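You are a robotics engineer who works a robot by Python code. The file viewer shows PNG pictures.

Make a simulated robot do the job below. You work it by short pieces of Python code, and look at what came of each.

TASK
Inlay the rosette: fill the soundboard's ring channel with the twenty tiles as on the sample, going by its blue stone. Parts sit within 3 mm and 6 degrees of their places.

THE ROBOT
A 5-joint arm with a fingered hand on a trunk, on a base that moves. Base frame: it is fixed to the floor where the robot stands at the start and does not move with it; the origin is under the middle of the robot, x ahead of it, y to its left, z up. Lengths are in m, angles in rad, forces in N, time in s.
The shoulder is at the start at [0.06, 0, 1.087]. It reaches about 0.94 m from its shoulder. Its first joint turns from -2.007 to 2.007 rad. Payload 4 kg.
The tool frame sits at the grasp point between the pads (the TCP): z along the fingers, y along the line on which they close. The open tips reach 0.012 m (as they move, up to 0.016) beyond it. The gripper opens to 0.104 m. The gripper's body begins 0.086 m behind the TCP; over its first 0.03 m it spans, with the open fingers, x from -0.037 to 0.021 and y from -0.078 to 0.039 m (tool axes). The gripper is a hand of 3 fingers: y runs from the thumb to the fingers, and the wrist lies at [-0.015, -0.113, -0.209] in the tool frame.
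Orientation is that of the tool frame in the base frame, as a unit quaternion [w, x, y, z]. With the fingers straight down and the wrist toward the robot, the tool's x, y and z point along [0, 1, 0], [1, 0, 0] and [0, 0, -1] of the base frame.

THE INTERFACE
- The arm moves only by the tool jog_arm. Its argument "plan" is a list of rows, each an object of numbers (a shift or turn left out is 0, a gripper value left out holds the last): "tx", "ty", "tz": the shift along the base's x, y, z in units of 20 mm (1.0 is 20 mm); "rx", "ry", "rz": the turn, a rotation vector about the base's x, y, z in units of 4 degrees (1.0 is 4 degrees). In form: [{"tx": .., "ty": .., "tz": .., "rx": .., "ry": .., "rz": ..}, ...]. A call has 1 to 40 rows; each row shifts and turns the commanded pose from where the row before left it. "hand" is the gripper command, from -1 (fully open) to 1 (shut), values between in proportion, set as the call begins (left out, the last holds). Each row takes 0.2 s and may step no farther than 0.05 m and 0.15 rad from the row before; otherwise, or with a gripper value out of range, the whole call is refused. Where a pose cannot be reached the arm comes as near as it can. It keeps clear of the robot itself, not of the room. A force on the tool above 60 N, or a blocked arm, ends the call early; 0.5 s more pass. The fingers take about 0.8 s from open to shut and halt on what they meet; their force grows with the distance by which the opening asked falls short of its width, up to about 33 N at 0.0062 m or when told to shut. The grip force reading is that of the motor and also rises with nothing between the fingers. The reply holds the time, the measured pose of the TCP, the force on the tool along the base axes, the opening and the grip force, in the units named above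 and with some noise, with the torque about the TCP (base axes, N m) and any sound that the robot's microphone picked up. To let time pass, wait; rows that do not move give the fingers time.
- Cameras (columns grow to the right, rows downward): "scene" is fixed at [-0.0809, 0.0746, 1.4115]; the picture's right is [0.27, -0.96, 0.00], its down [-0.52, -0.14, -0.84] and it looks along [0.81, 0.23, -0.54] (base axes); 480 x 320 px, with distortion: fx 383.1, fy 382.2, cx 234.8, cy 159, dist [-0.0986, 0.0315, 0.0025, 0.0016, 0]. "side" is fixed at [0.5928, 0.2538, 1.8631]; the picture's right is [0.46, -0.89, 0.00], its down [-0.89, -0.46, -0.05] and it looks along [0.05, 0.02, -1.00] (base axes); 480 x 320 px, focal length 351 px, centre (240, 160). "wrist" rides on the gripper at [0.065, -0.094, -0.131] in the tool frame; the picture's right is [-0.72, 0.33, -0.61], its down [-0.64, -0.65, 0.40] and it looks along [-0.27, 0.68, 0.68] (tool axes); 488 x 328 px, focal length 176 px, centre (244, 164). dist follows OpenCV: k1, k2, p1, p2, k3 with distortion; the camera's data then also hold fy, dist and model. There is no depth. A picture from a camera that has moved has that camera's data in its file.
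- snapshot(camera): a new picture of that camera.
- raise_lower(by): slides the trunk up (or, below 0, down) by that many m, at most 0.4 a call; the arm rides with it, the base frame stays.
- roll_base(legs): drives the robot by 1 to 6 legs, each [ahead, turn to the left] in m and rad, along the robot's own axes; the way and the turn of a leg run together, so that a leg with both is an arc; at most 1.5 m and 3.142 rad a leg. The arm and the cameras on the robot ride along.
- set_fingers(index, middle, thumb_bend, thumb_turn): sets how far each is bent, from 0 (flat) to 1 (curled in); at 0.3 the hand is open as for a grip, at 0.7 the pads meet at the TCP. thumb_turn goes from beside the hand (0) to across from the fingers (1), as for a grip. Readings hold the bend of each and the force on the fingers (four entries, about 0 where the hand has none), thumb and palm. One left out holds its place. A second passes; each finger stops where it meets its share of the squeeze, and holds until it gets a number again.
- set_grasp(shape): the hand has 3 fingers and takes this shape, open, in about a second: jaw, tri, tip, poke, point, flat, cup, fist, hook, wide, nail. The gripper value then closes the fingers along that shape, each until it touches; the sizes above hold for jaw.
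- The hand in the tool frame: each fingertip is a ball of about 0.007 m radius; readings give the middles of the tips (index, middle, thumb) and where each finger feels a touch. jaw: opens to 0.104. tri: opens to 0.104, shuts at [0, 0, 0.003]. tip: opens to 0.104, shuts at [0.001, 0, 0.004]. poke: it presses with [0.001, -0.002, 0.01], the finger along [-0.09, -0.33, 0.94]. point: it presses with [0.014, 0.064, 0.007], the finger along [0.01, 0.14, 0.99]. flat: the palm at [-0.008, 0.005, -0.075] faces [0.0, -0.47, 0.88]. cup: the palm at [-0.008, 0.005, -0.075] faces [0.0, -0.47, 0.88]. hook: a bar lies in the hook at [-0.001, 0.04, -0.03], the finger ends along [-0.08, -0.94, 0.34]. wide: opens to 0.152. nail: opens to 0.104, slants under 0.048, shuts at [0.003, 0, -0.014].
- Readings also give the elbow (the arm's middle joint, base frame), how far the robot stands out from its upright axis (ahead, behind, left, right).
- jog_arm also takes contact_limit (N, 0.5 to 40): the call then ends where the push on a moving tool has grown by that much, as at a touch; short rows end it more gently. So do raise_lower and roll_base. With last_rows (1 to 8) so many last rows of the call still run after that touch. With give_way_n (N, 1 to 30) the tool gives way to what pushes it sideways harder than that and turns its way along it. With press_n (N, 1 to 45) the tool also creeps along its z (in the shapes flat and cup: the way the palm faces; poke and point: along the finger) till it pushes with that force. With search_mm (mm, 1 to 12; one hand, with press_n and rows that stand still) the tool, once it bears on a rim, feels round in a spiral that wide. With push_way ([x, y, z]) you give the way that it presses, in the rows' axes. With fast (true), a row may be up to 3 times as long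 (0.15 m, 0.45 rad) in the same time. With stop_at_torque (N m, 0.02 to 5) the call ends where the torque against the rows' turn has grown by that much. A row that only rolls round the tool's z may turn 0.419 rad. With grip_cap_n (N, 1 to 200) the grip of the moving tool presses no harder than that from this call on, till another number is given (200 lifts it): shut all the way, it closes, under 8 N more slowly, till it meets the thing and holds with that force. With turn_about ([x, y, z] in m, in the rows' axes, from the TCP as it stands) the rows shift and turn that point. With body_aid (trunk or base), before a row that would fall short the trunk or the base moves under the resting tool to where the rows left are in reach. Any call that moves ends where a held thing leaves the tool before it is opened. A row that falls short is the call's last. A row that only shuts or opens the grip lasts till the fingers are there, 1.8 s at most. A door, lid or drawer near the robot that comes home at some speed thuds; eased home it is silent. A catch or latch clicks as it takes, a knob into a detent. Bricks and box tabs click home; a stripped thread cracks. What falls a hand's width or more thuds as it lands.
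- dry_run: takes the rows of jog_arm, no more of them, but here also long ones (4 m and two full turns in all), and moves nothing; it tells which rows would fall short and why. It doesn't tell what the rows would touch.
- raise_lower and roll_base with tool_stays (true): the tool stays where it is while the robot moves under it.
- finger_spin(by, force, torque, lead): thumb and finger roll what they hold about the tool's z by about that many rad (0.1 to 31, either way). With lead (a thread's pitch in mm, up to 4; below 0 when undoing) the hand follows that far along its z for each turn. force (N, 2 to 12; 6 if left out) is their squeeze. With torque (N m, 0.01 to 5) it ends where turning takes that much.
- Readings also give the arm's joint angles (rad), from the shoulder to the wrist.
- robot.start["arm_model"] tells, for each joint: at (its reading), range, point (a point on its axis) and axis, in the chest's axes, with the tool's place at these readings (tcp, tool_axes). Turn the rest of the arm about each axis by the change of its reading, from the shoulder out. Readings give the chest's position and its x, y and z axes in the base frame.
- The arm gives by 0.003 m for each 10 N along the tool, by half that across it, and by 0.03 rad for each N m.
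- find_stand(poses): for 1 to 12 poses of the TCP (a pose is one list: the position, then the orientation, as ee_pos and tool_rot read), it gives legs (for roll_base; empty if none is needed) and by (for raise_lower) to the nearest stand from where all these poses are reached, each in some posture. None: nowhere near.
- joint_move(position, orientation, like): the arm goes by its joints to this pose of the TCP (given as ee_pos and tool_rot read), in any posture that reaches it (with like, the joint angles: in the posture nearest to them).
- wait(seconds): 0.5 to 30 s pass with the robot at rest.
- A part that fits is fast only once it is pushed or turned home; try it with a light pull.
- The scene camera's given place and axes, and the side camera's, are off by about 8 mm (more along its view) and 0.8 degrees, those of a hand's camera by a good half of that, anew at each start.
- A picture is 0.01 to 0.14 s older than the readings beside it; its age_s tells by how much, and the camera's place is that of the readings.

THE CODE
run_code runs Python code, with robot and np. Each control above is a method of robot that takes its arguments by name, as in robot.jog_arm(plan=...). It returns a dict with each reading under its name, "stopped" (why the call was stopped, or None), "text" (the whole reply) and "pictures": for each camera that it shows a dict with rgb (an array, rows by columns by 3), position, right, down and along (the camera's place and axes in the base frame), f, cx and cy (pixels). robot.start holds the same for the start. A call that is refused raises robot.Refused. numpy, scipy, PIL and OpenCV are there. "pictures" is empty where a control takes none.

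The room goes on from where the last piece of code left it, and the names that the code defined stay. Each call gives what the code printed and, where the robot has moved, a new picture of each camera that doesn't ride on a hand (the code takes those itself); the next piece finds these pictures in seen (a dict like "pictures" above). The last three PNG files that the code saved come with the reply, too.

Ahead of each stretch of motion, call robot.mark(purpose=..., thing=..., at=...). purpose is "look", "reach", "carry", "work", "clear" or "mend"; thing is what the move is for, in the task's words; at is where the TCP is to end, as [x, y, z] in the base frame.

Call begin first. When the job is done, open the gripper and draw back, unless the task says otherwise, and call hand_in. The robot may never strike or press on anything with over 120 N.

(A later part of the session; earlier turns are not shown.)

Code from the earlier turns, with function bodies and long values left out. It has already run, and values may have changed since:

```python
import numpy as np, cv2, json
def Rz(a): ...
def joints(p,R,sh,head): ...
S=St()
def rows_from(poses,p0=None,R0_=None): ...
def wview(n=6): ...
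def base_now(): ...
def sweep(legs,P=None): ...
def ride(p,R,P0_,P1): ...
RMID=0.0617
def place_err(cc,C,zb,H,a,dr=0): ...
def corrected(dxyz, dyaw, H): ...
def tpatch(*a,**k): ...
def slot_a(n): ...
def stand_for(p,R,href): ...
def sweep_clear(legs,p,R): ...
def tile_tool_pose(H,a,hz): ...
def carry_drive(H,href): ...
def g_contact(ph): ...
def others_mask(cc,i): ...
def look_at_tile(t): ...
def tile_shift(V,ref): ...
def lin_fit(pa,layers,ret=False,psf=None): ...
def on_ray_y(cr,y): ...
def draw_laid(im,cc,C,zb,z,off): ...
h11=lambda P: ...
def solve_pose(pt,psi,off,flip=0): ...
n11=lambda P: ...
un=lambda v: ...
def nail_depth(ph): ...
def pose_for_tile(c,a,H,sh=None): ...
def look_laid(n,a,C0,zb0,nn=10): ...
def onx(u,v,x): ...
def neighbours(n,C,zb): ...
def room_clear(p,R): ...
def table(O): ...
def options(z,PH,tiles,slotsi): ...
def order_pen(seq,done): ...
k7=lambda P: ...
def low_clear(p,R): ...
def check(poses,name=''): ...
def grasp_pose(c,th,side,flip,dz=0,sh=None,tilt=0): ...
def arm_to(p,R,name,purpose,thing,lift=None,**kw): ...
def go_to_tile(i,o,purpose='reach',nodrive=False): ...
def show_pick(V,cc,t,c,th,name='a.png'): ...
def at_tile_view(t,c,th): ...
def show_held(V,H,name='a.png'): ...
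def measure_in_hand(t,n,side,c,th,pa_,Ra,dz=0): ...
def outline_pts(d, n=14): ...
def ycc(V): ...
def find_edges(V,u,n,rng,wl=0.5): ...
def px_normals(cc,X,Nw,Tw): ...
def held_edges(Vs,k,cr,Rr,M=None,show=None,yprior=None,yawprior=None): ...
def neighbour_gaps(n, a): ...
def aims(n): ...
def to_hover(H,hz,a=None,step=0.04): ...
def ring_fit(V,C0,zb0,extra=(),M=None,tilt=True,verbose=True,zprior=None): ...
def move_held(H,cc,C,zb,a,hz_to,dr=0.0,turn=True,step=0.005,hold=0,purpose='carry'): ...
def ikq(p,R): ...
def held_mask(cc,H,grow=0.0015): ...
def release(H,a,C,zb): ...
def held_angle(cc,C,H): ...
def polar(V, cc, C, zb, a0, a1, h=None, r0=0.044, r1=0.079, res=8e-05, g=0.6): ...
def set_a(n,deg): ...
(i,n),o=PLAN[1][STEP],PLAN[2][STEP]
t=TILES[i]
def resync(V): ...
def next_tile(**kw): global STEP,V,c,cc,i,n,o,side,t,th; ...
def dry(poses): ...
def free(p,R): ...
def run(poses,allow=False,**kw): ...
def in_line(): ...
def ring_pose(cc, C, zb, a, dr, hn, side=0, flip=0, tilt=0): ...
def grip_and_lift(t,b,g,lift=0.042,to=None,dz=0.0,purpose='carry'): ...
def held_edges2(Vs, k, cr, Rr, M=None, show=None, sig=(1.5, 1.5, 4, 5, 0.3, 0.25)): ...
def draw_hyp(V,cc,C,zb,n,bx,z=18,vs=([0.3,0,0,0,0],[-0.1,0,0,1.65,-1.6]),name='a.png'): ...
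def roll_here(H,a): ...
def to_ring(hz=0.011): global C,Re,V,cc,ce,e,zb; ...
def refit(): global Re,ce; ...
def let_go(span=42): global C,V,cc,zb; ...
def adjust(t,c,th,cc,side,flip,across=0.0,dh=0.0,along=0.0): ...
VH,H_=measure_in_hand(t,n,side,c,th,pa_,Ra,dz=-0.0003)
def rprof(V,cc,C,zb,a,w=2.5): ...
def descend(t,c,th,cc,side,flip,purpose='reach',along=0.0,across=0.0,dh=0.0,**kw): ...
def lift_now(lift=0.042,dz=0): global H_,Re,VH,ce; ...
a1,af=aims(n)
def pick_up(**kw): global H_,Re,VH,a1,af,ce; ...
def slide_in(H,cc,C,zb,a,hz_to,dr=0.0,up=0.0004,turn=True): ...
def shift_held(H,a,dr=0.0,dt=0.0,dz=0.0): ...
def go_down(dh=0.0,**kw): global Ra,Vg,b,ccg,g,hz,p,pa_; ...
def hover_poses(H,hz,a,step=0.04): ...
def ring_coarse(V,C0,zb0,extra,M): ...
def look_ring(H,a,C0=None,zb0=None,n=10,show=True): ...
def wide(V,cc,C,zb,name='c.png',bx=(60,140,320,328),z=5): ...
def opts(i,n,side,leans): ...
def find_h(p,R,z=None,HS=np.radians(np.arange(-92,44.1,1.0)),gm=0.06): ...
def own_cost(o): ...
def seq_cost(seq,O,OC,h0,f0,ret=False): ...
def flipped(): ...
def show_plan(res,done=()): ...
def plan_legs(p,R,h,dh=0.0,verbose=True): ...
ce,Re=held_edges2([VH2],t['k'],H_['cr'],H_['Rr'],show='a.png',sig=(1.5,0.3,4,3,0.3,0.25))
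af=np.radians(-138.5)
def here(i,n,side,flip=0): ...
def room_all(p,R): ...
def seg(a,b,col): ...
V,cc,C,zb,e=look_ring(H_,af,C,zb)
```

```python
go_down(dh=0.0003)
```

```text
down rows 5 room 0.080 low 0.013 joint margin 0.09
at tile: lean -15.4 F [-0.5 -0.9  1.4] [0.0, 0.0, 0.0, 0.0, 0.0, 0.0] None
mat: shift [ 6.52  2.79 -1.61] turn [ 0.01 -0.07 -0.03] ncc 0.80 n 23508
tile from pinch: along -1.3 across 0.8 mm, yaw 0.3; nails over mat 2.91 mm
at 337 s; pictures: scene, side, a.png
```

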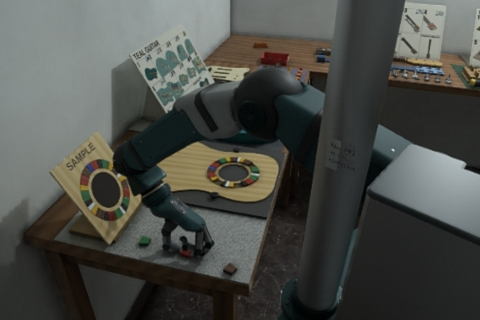

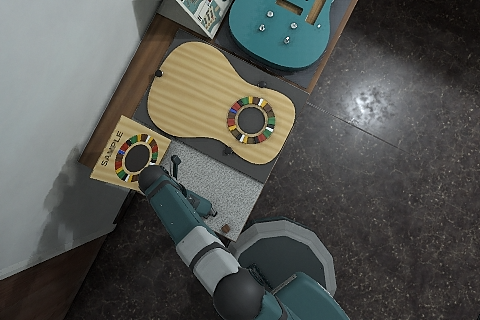

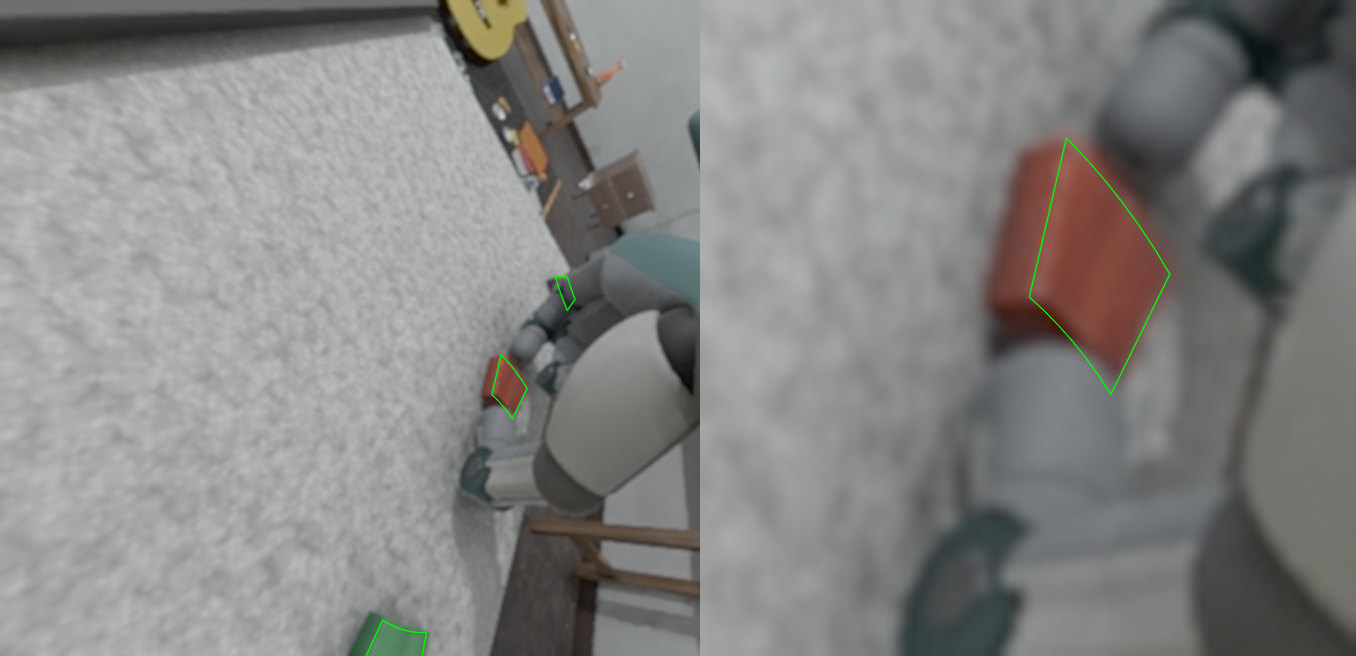

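```python
pick_up()
```

```text
gripped: spacing 31.8 [5.2, 0.1, 0.0, 0.0, 5.6, 0.0] [[0.0033, 0.0149, -0.0128], [0.003, -0.0169, -0.0153]] [[0.0001, 0.0103, -0.0095], None, [0.0005, -0.0105, -0.01]] [-0.9  0.5  1.6]
lift rows 5 room 0.083 low 0.020 joint margin 0.09
lifted: spacing 31.8 [4.7, 0.0, 0.0, 0.0, 4.8, 0.0] [[0.0033, 0.0149, -0.0128], [0.003, -0.0169, -0.0153]] [[0.0009, 0.0103, -0.0085], None, [0.0009, -0.0112, -0.009]]
in hand: before [ 0.4  1.7 -9.1] fit [ 1.09  1.7  -9.27] yaw change 1.1 sd [0.11 0.06 0.08] yaw to pinch 1.4
edges2: n 28 c [ 0.9   1.6  -9.25] yaw -2.1 roll -6.4 grow -0.12 px sd [0.43 0.4  1.17 2.33 0.38 0.17] rms 0.15
aims [-46. -46.] [np.float64(0.5604591176418504), np.float64(0.5604591176418504)]
not from here
at 340 s; pictures: scene, side, b.png, a.png
```

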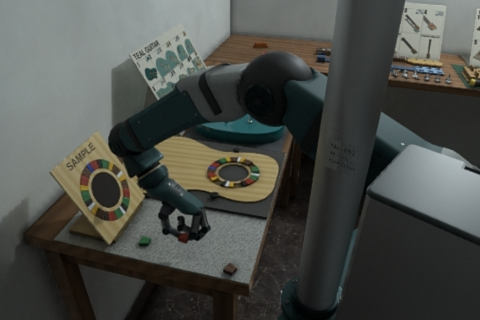

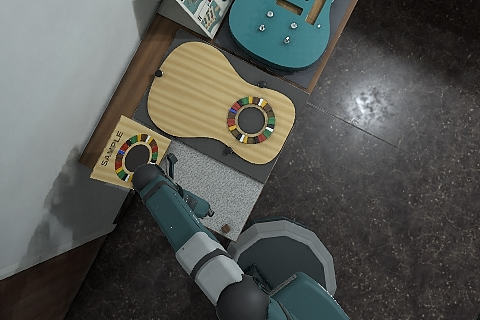

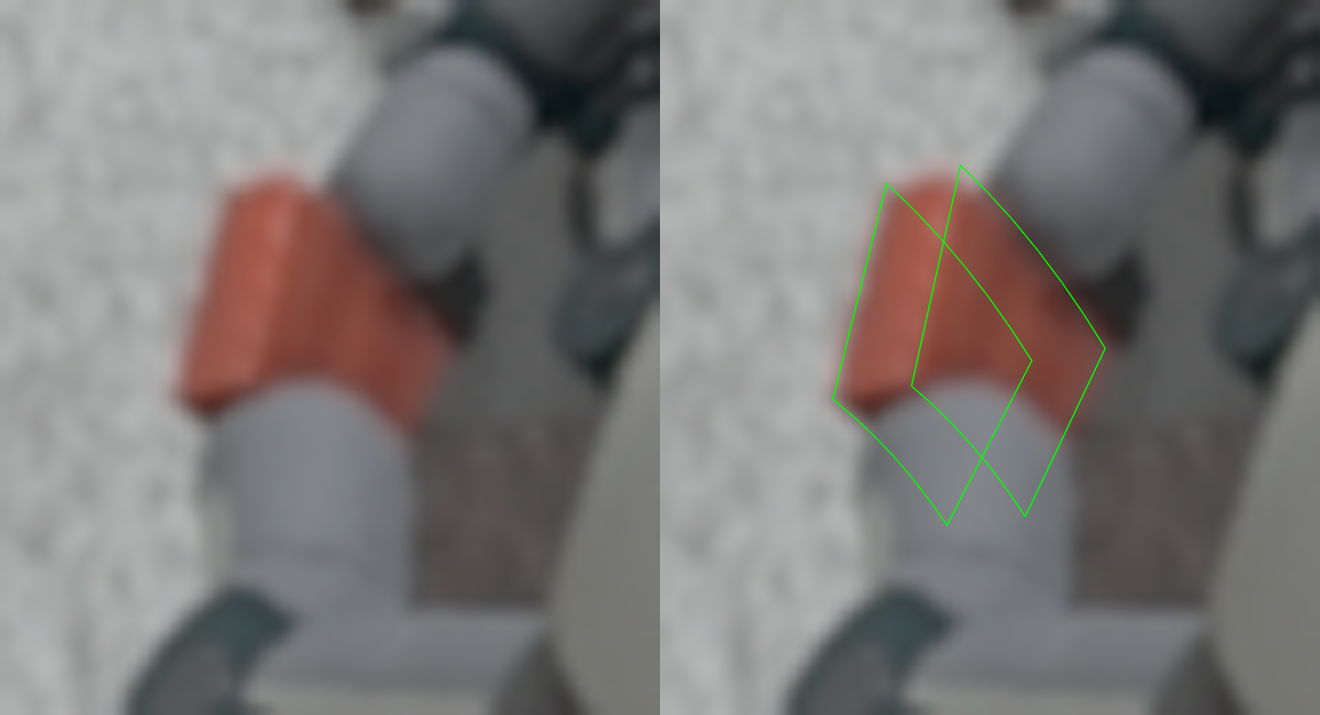

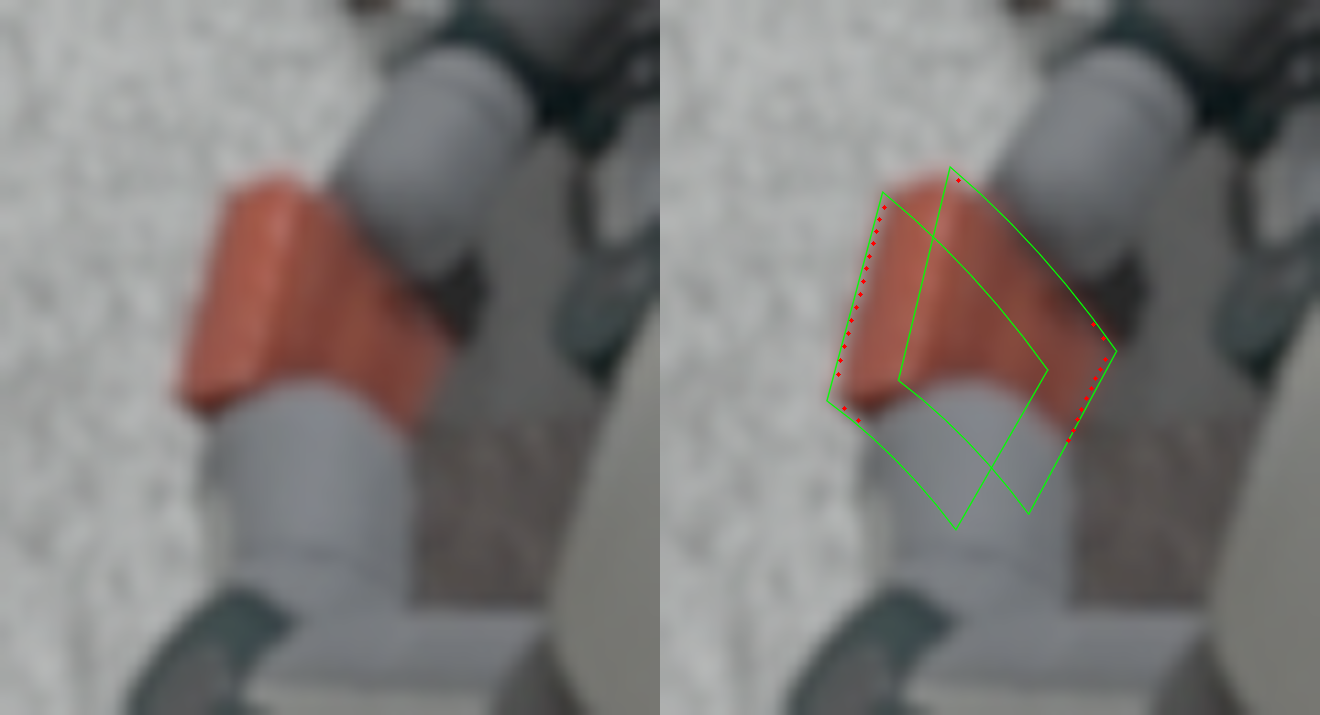

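```python
r=robot.wait(seconds=0.5); print(r['finger forces'],r['fingertips'][::2],r.get('touch'))
VH2=wview(10); ce2,Re2=held_edges2([VH2],t['k'],H_['cr'],H_['Rr'],show='a.png',sig=(1.5,1.2,4,3,0.3,0.25))
p_,R_,c_=tile_tool_pose(H_,slot_a(7),0); h_,fl_,turn_=stand_for(p_,R_,o[1]); legs_,E_,cst_=plan_legs(p_,R_,h_,np.radians(20)*turn_); print(np.degrees(h_),sweep_clear(legs_,S.p,S.R), [ride(S.p,S.R,base_now(),Q)[0].round(3).tolist() for Q in sweep(legs_)[::6]])
```

```text
[4.7, 0.1, 0.0, 0.0, 4.8, 0.1] [[0.0033, 0.0149, -0.0128], [0.003, -0.0169, -0.0153]] [[0.0013, 0.01, -0.0092], None, [0.0008, -0.0123, -0.0094]]
edges2: n 28 c [ 0.92  1.61 -9.25] yaw -2.2 roll -6.5 grow -0.14 px sd [0.44 0.4  1.18 2.42 0.38 0.18] rms 0.16
legs [[0.695, 0.959]] end [ 0.9012 -0.1103] 29.0 radius 0.549 clear 0.056 margin 0.27 cost 0.5
38.55209493901856 0.06686936002646296 [[0.445, 0.321, 0.843], [0.528, 0.297, 0.843], [0.614, 0.305, 0.843]]
at 340 s; pictures: scene, side, a.png
```

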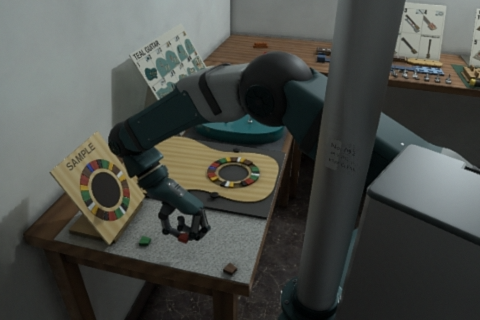

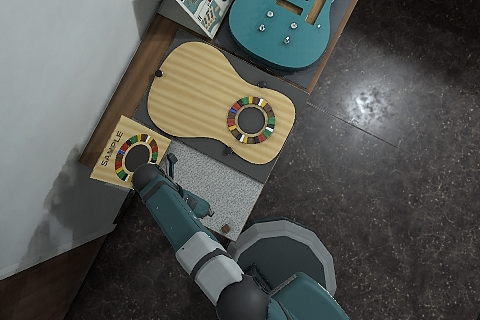

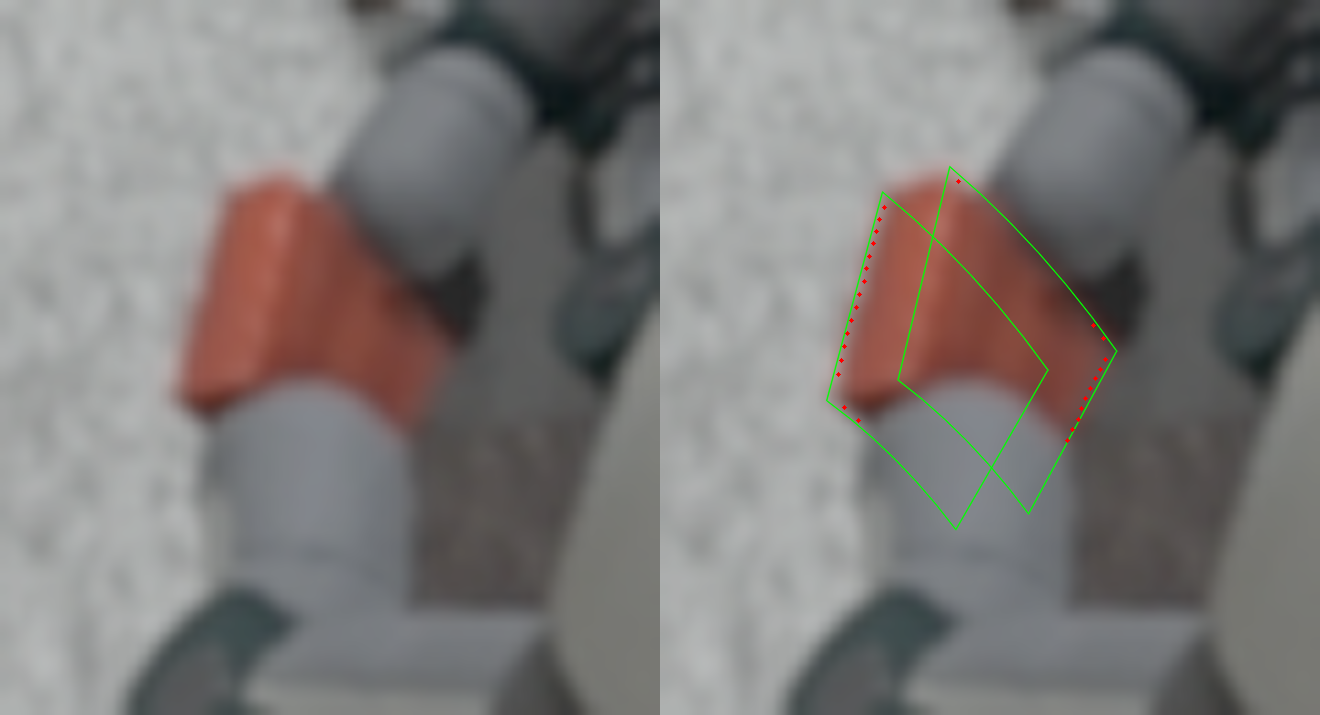

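```python
H_['cr']=(H_['cr']+ce)/2; H_['Rr']=H_['Rr']@Rz(np.radians(-1.4)); resync(VH2); carry_drive(H_,np.degrees(o[1])); VH2=wview(6); resync(VH2)
poses=hover_poses(H_,0.016,a1); check(poses); print(joints(*poses[-1],S.sh,S.head).round(2)); dr_=robot.dry_run(plan=rows_from(poses))['text']; print(dr_[:100]); assert 'every row' in dr_
to_ring(0.016)
```

```text
legs [[0.703, 0.975]] end [ 0.9085 -0.1044] 29.9 radius 0.549 clear 0.056 margin 0.27 cost 0.5
h 39.52265053893417 hand clearance 0.0658270471740745
drove: off by mm [-8.4 -9. ] deg -1.46 stopped None
[5.2, 0.0, 0.0, 0.0, 5.2, 0.0] [[0.0038, 0.014, -0.0137], [-0.0093, -0.0017, -0.0577], [0.0027, -0.0176, -0.0153]]
tile roll -0.4 deg
 rows 5 room 0.068 low 0.042 joint margin 0.11
[-1.51  0.77  1.77  1.31  2.72]
every row is in reach
fingertips at the last pose, as now bent (base frame): [[0.809, 0.246, 0.842],
tile roll -0.4 deg
carry rows 5 room 0.068 low 0.042 joint margin 0.11
[5.0, 0.0, 0.0, 0.0, 4.9, 0.0] [[0.0038, 0.014, -0.0137], [0.0027, -0.0176, -0.0153]] [[0.0006, 0.0085, -0.01], None, [0.0016, -0.0118, -0.0082]]
ring [753.12 296.18 819.63   0.02  -0.23] n 171 mad 0.104 sd [0.05 0.1  0.21 0.13 0.12]
tile off: radial 2.84 tang 4.05 mm, yaw -0.7 deg, bottom over board 15.73 mm, tilt [ 0.9 -0.1]
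edges2: n 29 c [ 1.72  0.79 -9.37] yaw -2.4 roll -8.7 grow -0.32 px sd [0.48 0.42 1.8  2.29 0.4  0.15] rms 0.24
at 346 s; pictures: scene, side, a.png, b.png
```

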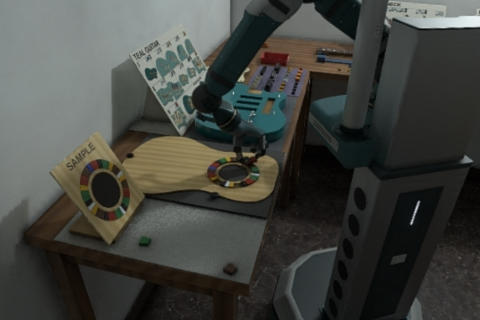

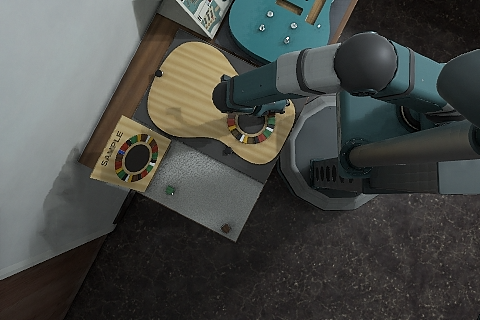

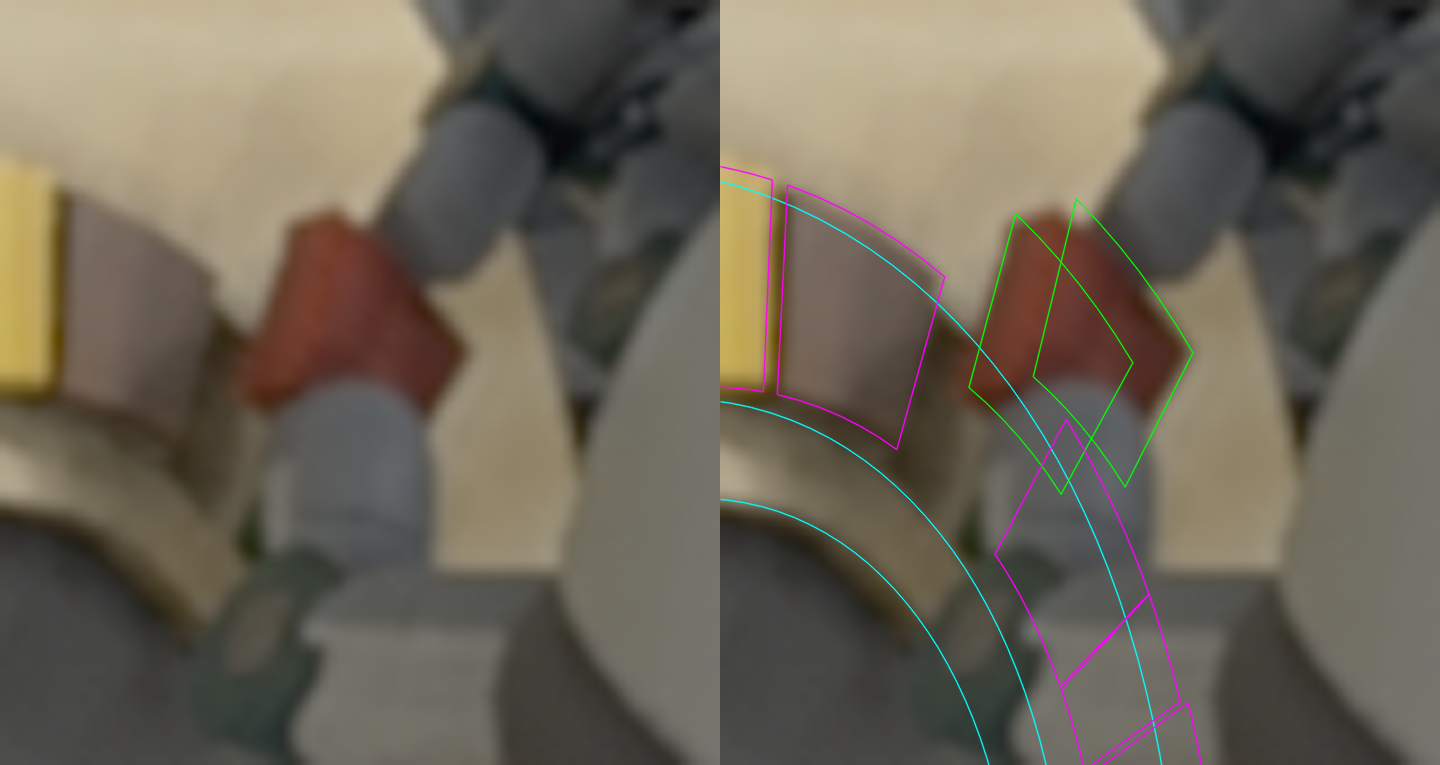

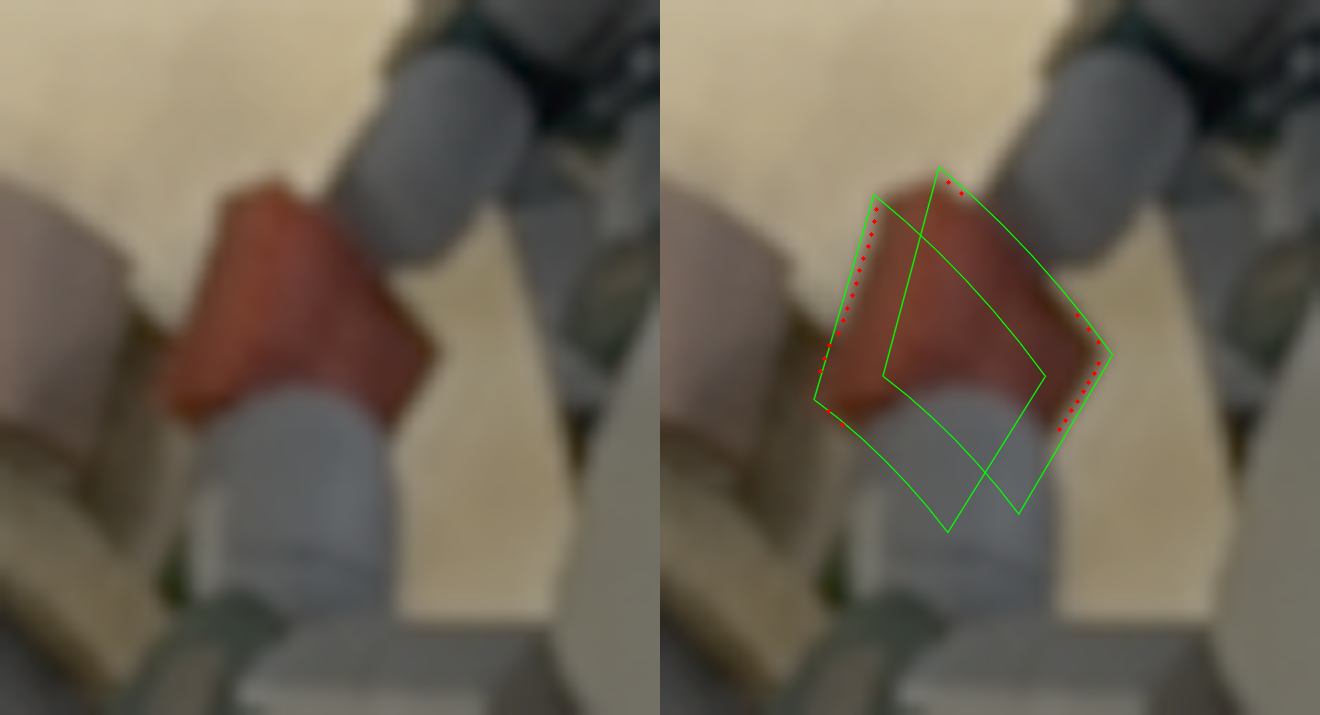

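```python
H_['cr']=np.array([0.0016,0.0010,-0.0093]); H_['Rr']=H_['Rr']@Rz(np.radians(-1.2))
move_held(H_,cc,C,zb,a1,0.0075,dr=0.0062); V,cc,C,zb,e=look_ring(H_,af,C,zb); refit()
```

```text
tile off: radial -4.00 tang 4.65 mm, yaw -1.9 deg, bottom over board 15.59 mm, tilt [ 0.9 -0.1]
moved 4 rows; F [-0.1  0.3  0.5] [4.5, 0.1, 0.0, 0.0, 4.5, 0.1] [[0.0028, 0.0147, -0.0134], [0.0029, -0.0162, -0.0141]] [[0.0001, 0.0089, -0.0093], None, [-0.0009, -0.0121, -0.0082]]
ring [752.6  295.87 819.03   0.05  -0.1 ] n 160 mad 0.088 sd [0.04 0.11 0.15 0.15 0.09]
tile off: radial 4.91 tang -1.08 mm, yaw 0.2 deg, bottom over board 7.52 mm, tilt [ 0.9 -1.6]
edges2: n 28 c [ 1.56  0.35 -9.25] yaw -2.2 roll -11.2 grow -0.40 px sd [0.49 0.45 2.53 2.87 0.39 0.16] rms 0.31
at 347 s; pictures: scene, side, a.png, b.png
```

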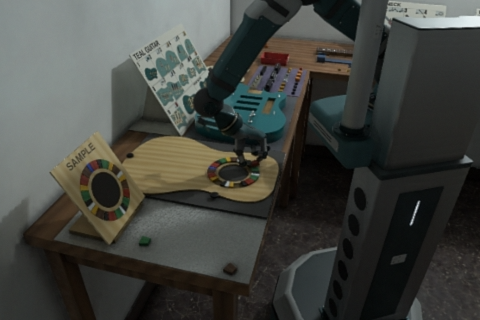

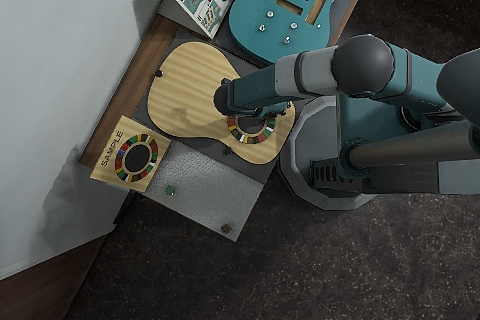

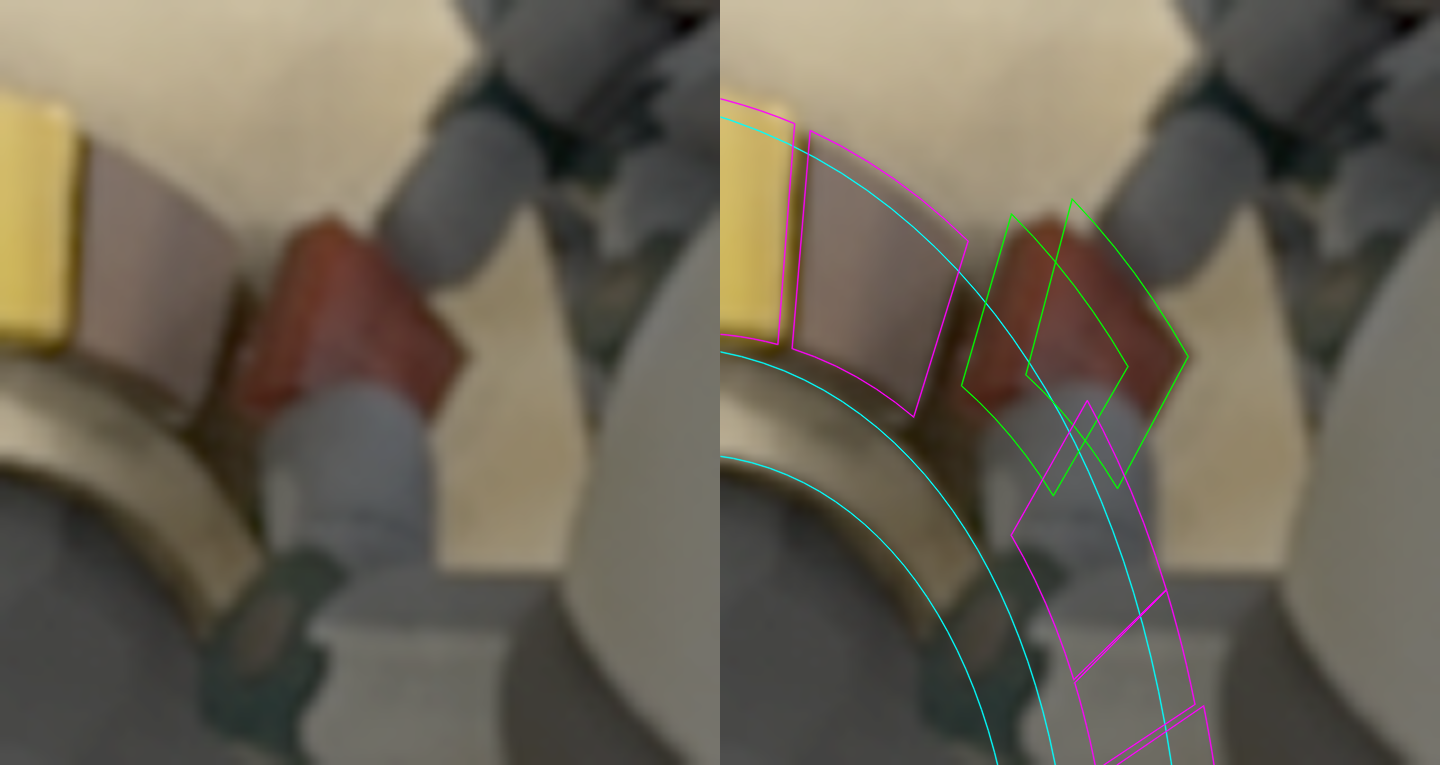

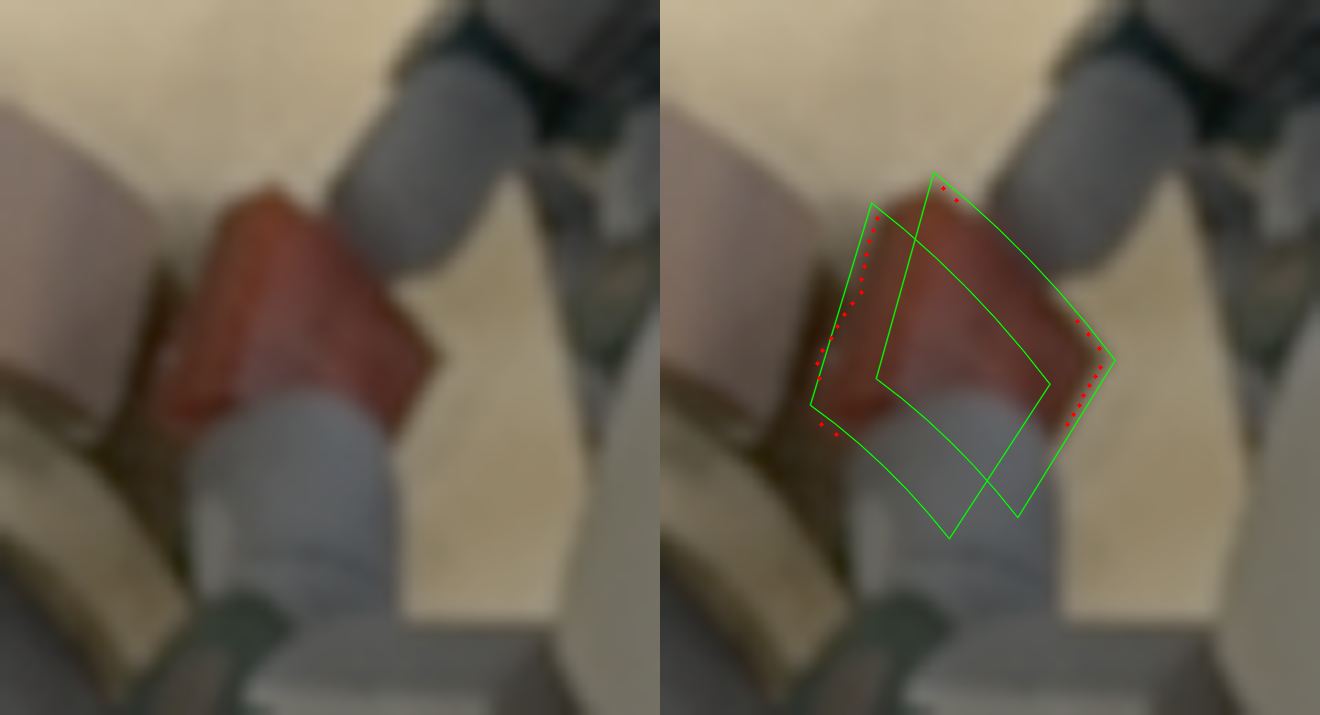

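```python
H_['cr']=np.array([0.00105,0.00115,-0.00825])
slide_in(H_,cc,C,zb,af+0.0002/RMID,0.0018,dr=0.006,up=-0.0005,turn=False); V,cc,C,zb,e=look_ring(H_,af,C,zb,n=6); refit()
```

```text
tile off: radial -0.90 tang -2.11 mm, yaw 0.0 deg, bottom over board 6.67 mm, tilt [ 0.9 -1.6]
F [-0.5 -0.5  1.5] [4.9, 0.0, 0.0, 0.1, 4.8, 0.1] [[0.0028, 0.0147, -0.0134], [0.0029, -0.0162, -0.0141]] [[0.0005, 0.0084, -0.0093], None, [0.0001, -0.0117, -0.0086]]
ring [752.68 296.06 819.32  -0.06  -0.2 ] n 144 mad 0.067 sd [0.05 0.14 0.18 0.14 0.11]
tile off: radial 4.33 tang -0.25 mm, yaw -0.0 deg, bottom over board 1.54 mm, tilt [ 1.  -1.6]
edges2: n 26 c [-0.51  2.93 -7.9 ] yaw -0.1 roll 1.1 grow -0.39 px sd [0.65 0.44 2.04 3.16 0.41 0.29] rms 0.19
at 348 s; pictures: scene, side, a.png, b.png
```

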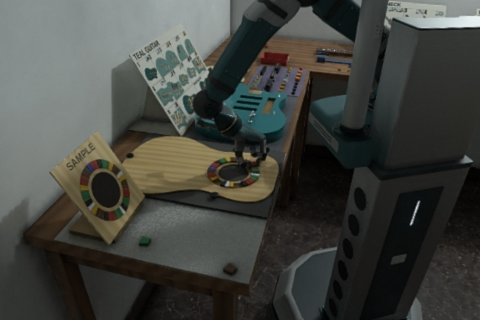

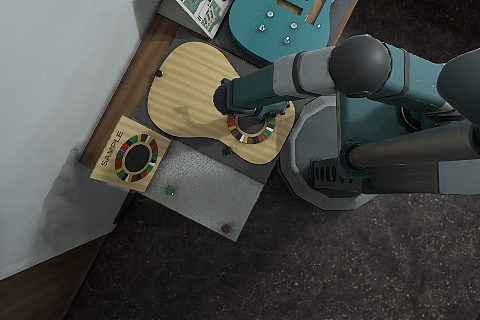

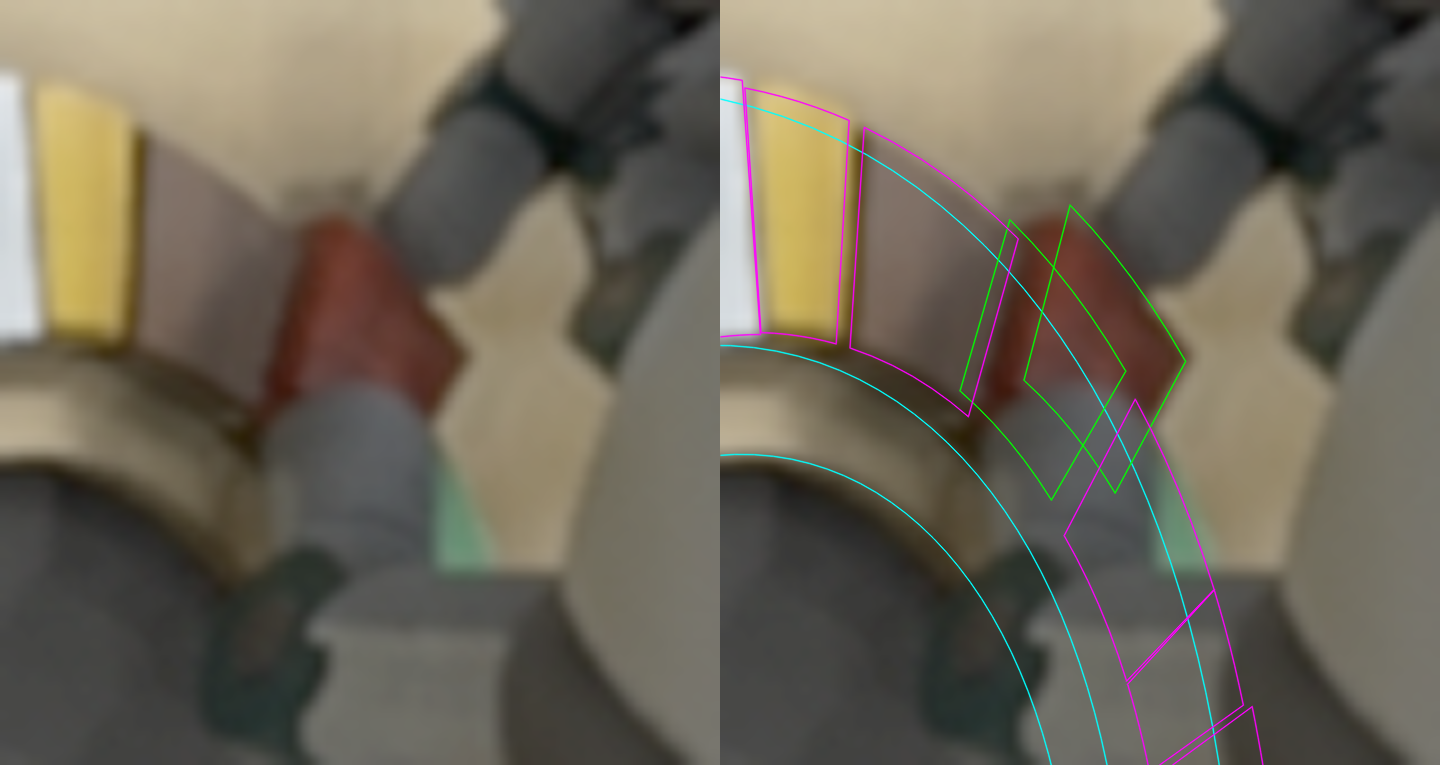

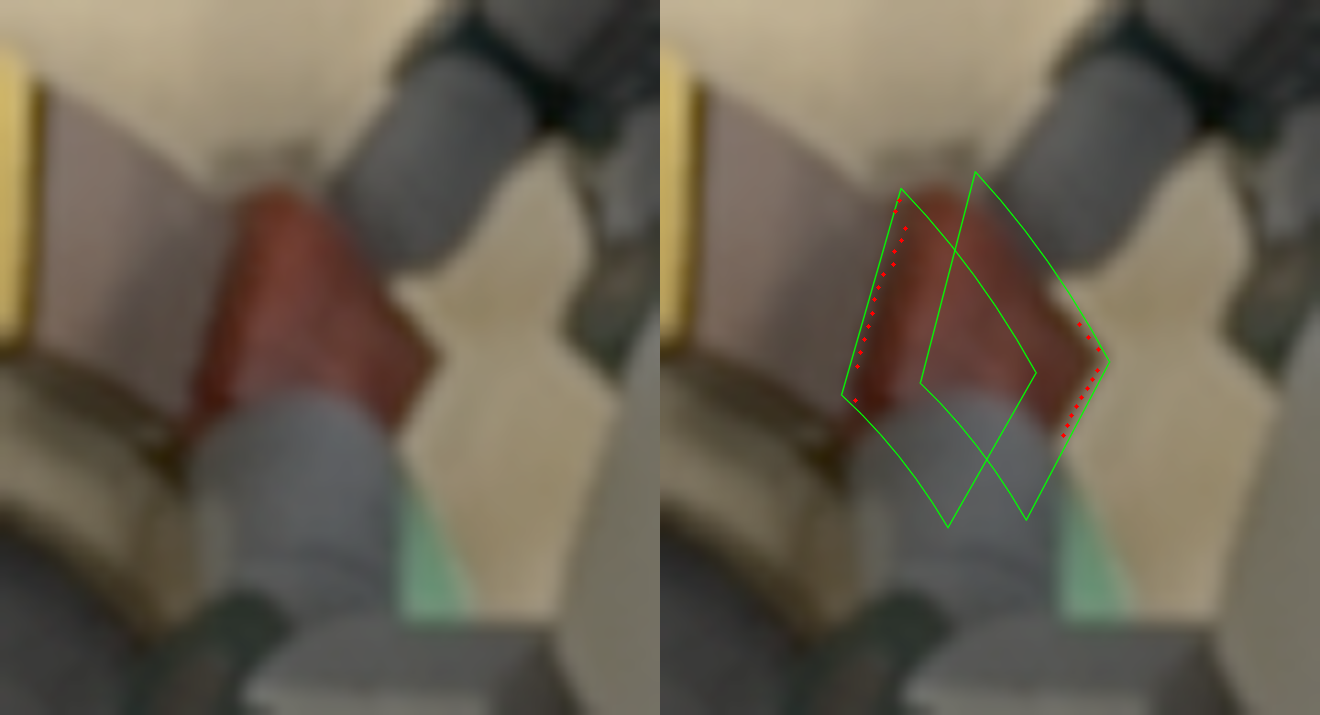

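```python
af=af+0.0006/RMID
d_,hz_,dy_=place_err(cc,C,zb,H_,af,0.0002); p_,R_,b_,g_,e_=corrected(np.r_[-d_,0.0011-hz_],0,H_)
robot.mark(purpose='carry',thing='red tile',at=p_.tolist()); r=run([((S.cp+p_)/2,R_),(p_,R_)]); print(S.F,r['finger forces'],r['fingertips'][::2],r.get('touch'))
V,cc,C,zb,e=look_ring(H_,af,C,zb,n=8)
```

```text
tile off: radial 4.13 tang -0.89 mm, yaw -0.6 deg, bottom over board 1.54 mm, tilt [ 1.  -1.6]
[ 0.6 -0.5 -0.4] [4.9, 0.1, 0.0, 0.0, 4.6, 0.1] [[0.0028, 0.0147, -0.0134], [0.0029, -0.0162, -0.0141]] [[0.0, 0.0096, -0.0095], None, [0.0011, -0.0121, -0.0086]]
ring [752.78 296.2  819.1   -0.21  -0.21] n 148 mad 0.075 sd [0.05 0.15 0.19 0.18 0.11]
tile off: radial 1.90 tang 0.16 mm, yaw -0.5 deg, bottom over board 0.84 mm, tilt [ 1.1 -1.7]
at 349 s; pictures: scene, side, a.png
```

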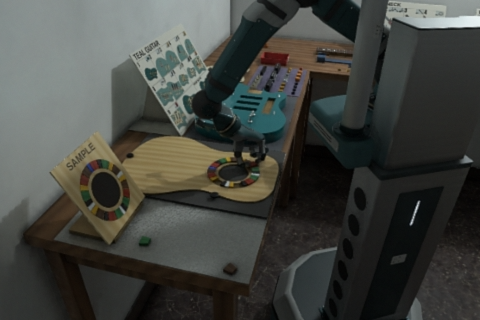

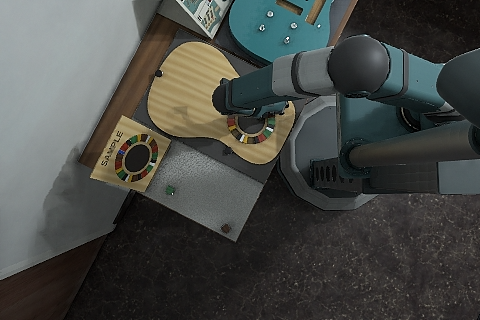

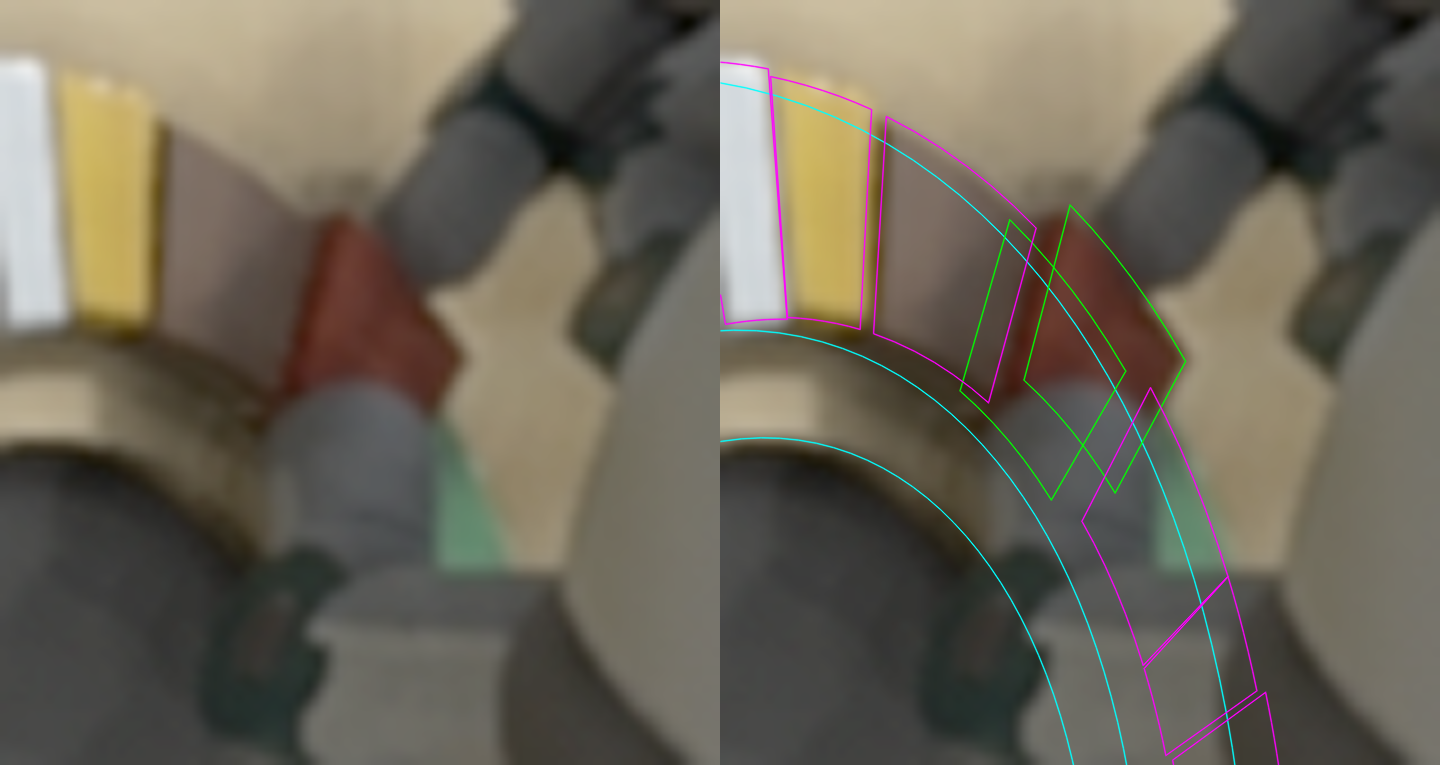

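```python
slide_in(H_,cc,C,zb,af-0.0001/RMID,-0.0018,dr=-0.0001,up=0.0,turn=False); V,cc,C,zb,e=look_ring(H_,af,C,zb,n=8)
```

```text
tile off: radial 2.00 tang 0.26 mm, yaw -0.4 deg, bottom over board 0.84 mm, tilt [ 1.1 -1.7]
F [ 0.6 -1.5  1.8] [6.1, 0.0, 0.1, 0.0, 4.9, 0.0] [[0.0031, 0.0154, -0.0124], [0.0022, -0.0169, -0.0151]] [[-0.0006, 0.01, -0.0079], None, [-0.0001, -0.0118, -0.0076]]
ring [752.15 295.75 818.74  -0.09  -0.21] n 150 mad 0.076 sd [0.05 0.13 0.17 0.14 0.1 ]
tile off: radial -0.39 tang 0.14 mm, yaw -0.4 deg, bottom over board -0.87 mm, tilt [ 1.  -1.6]
at 350 s; pictures: scene, side, a.png
```

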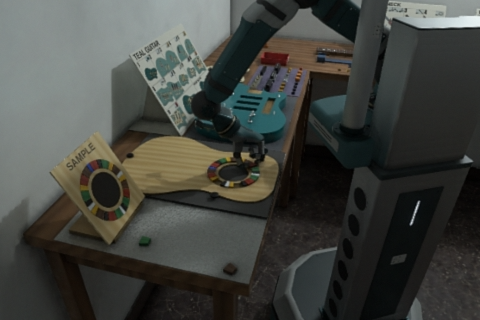

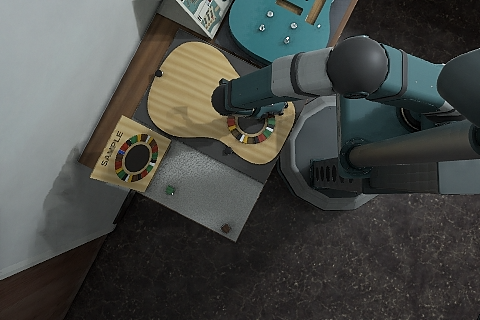

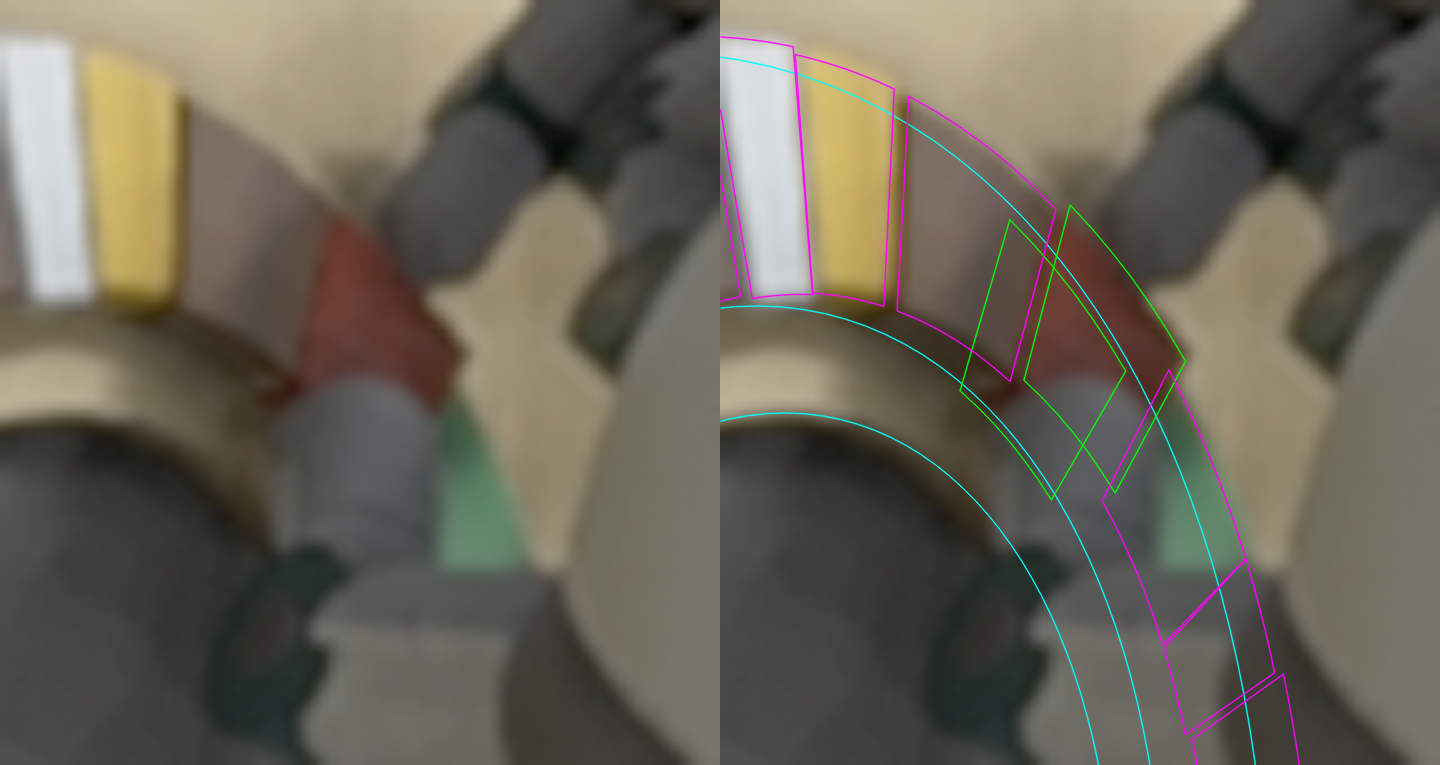

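```python
shift_held(H_,af,dr=0.0007,dz=-0.0004); V,cc,C,zb,e=look_ring(H_,af,C,zb,n=8)
```

```text
F [ 0.7 -0.6  1.2] [6.3, 0.1, 0.1, 0.0, 4.7, 0.0] [[0.0031, 0.0154, -0.0124], [0.0022, -0.0169, -0.0151]] [[0.0002, 0.0103, -0.0077], None, [0.0005, -0.0124, -0.0076]]
ring [752.16 295.71 818.72  -0.06  -0.23] n 149 mad 0.078 sd [0.05 0.12 0.16 0.13 0.1 ]
tile off: radial -0.43 tang 0.04 mm, yaw -0.4 deg, bottom over board -0.89 mm, tilt [ 1.  -1.6]
at 350 s; pictures: scene, side, a.png
```

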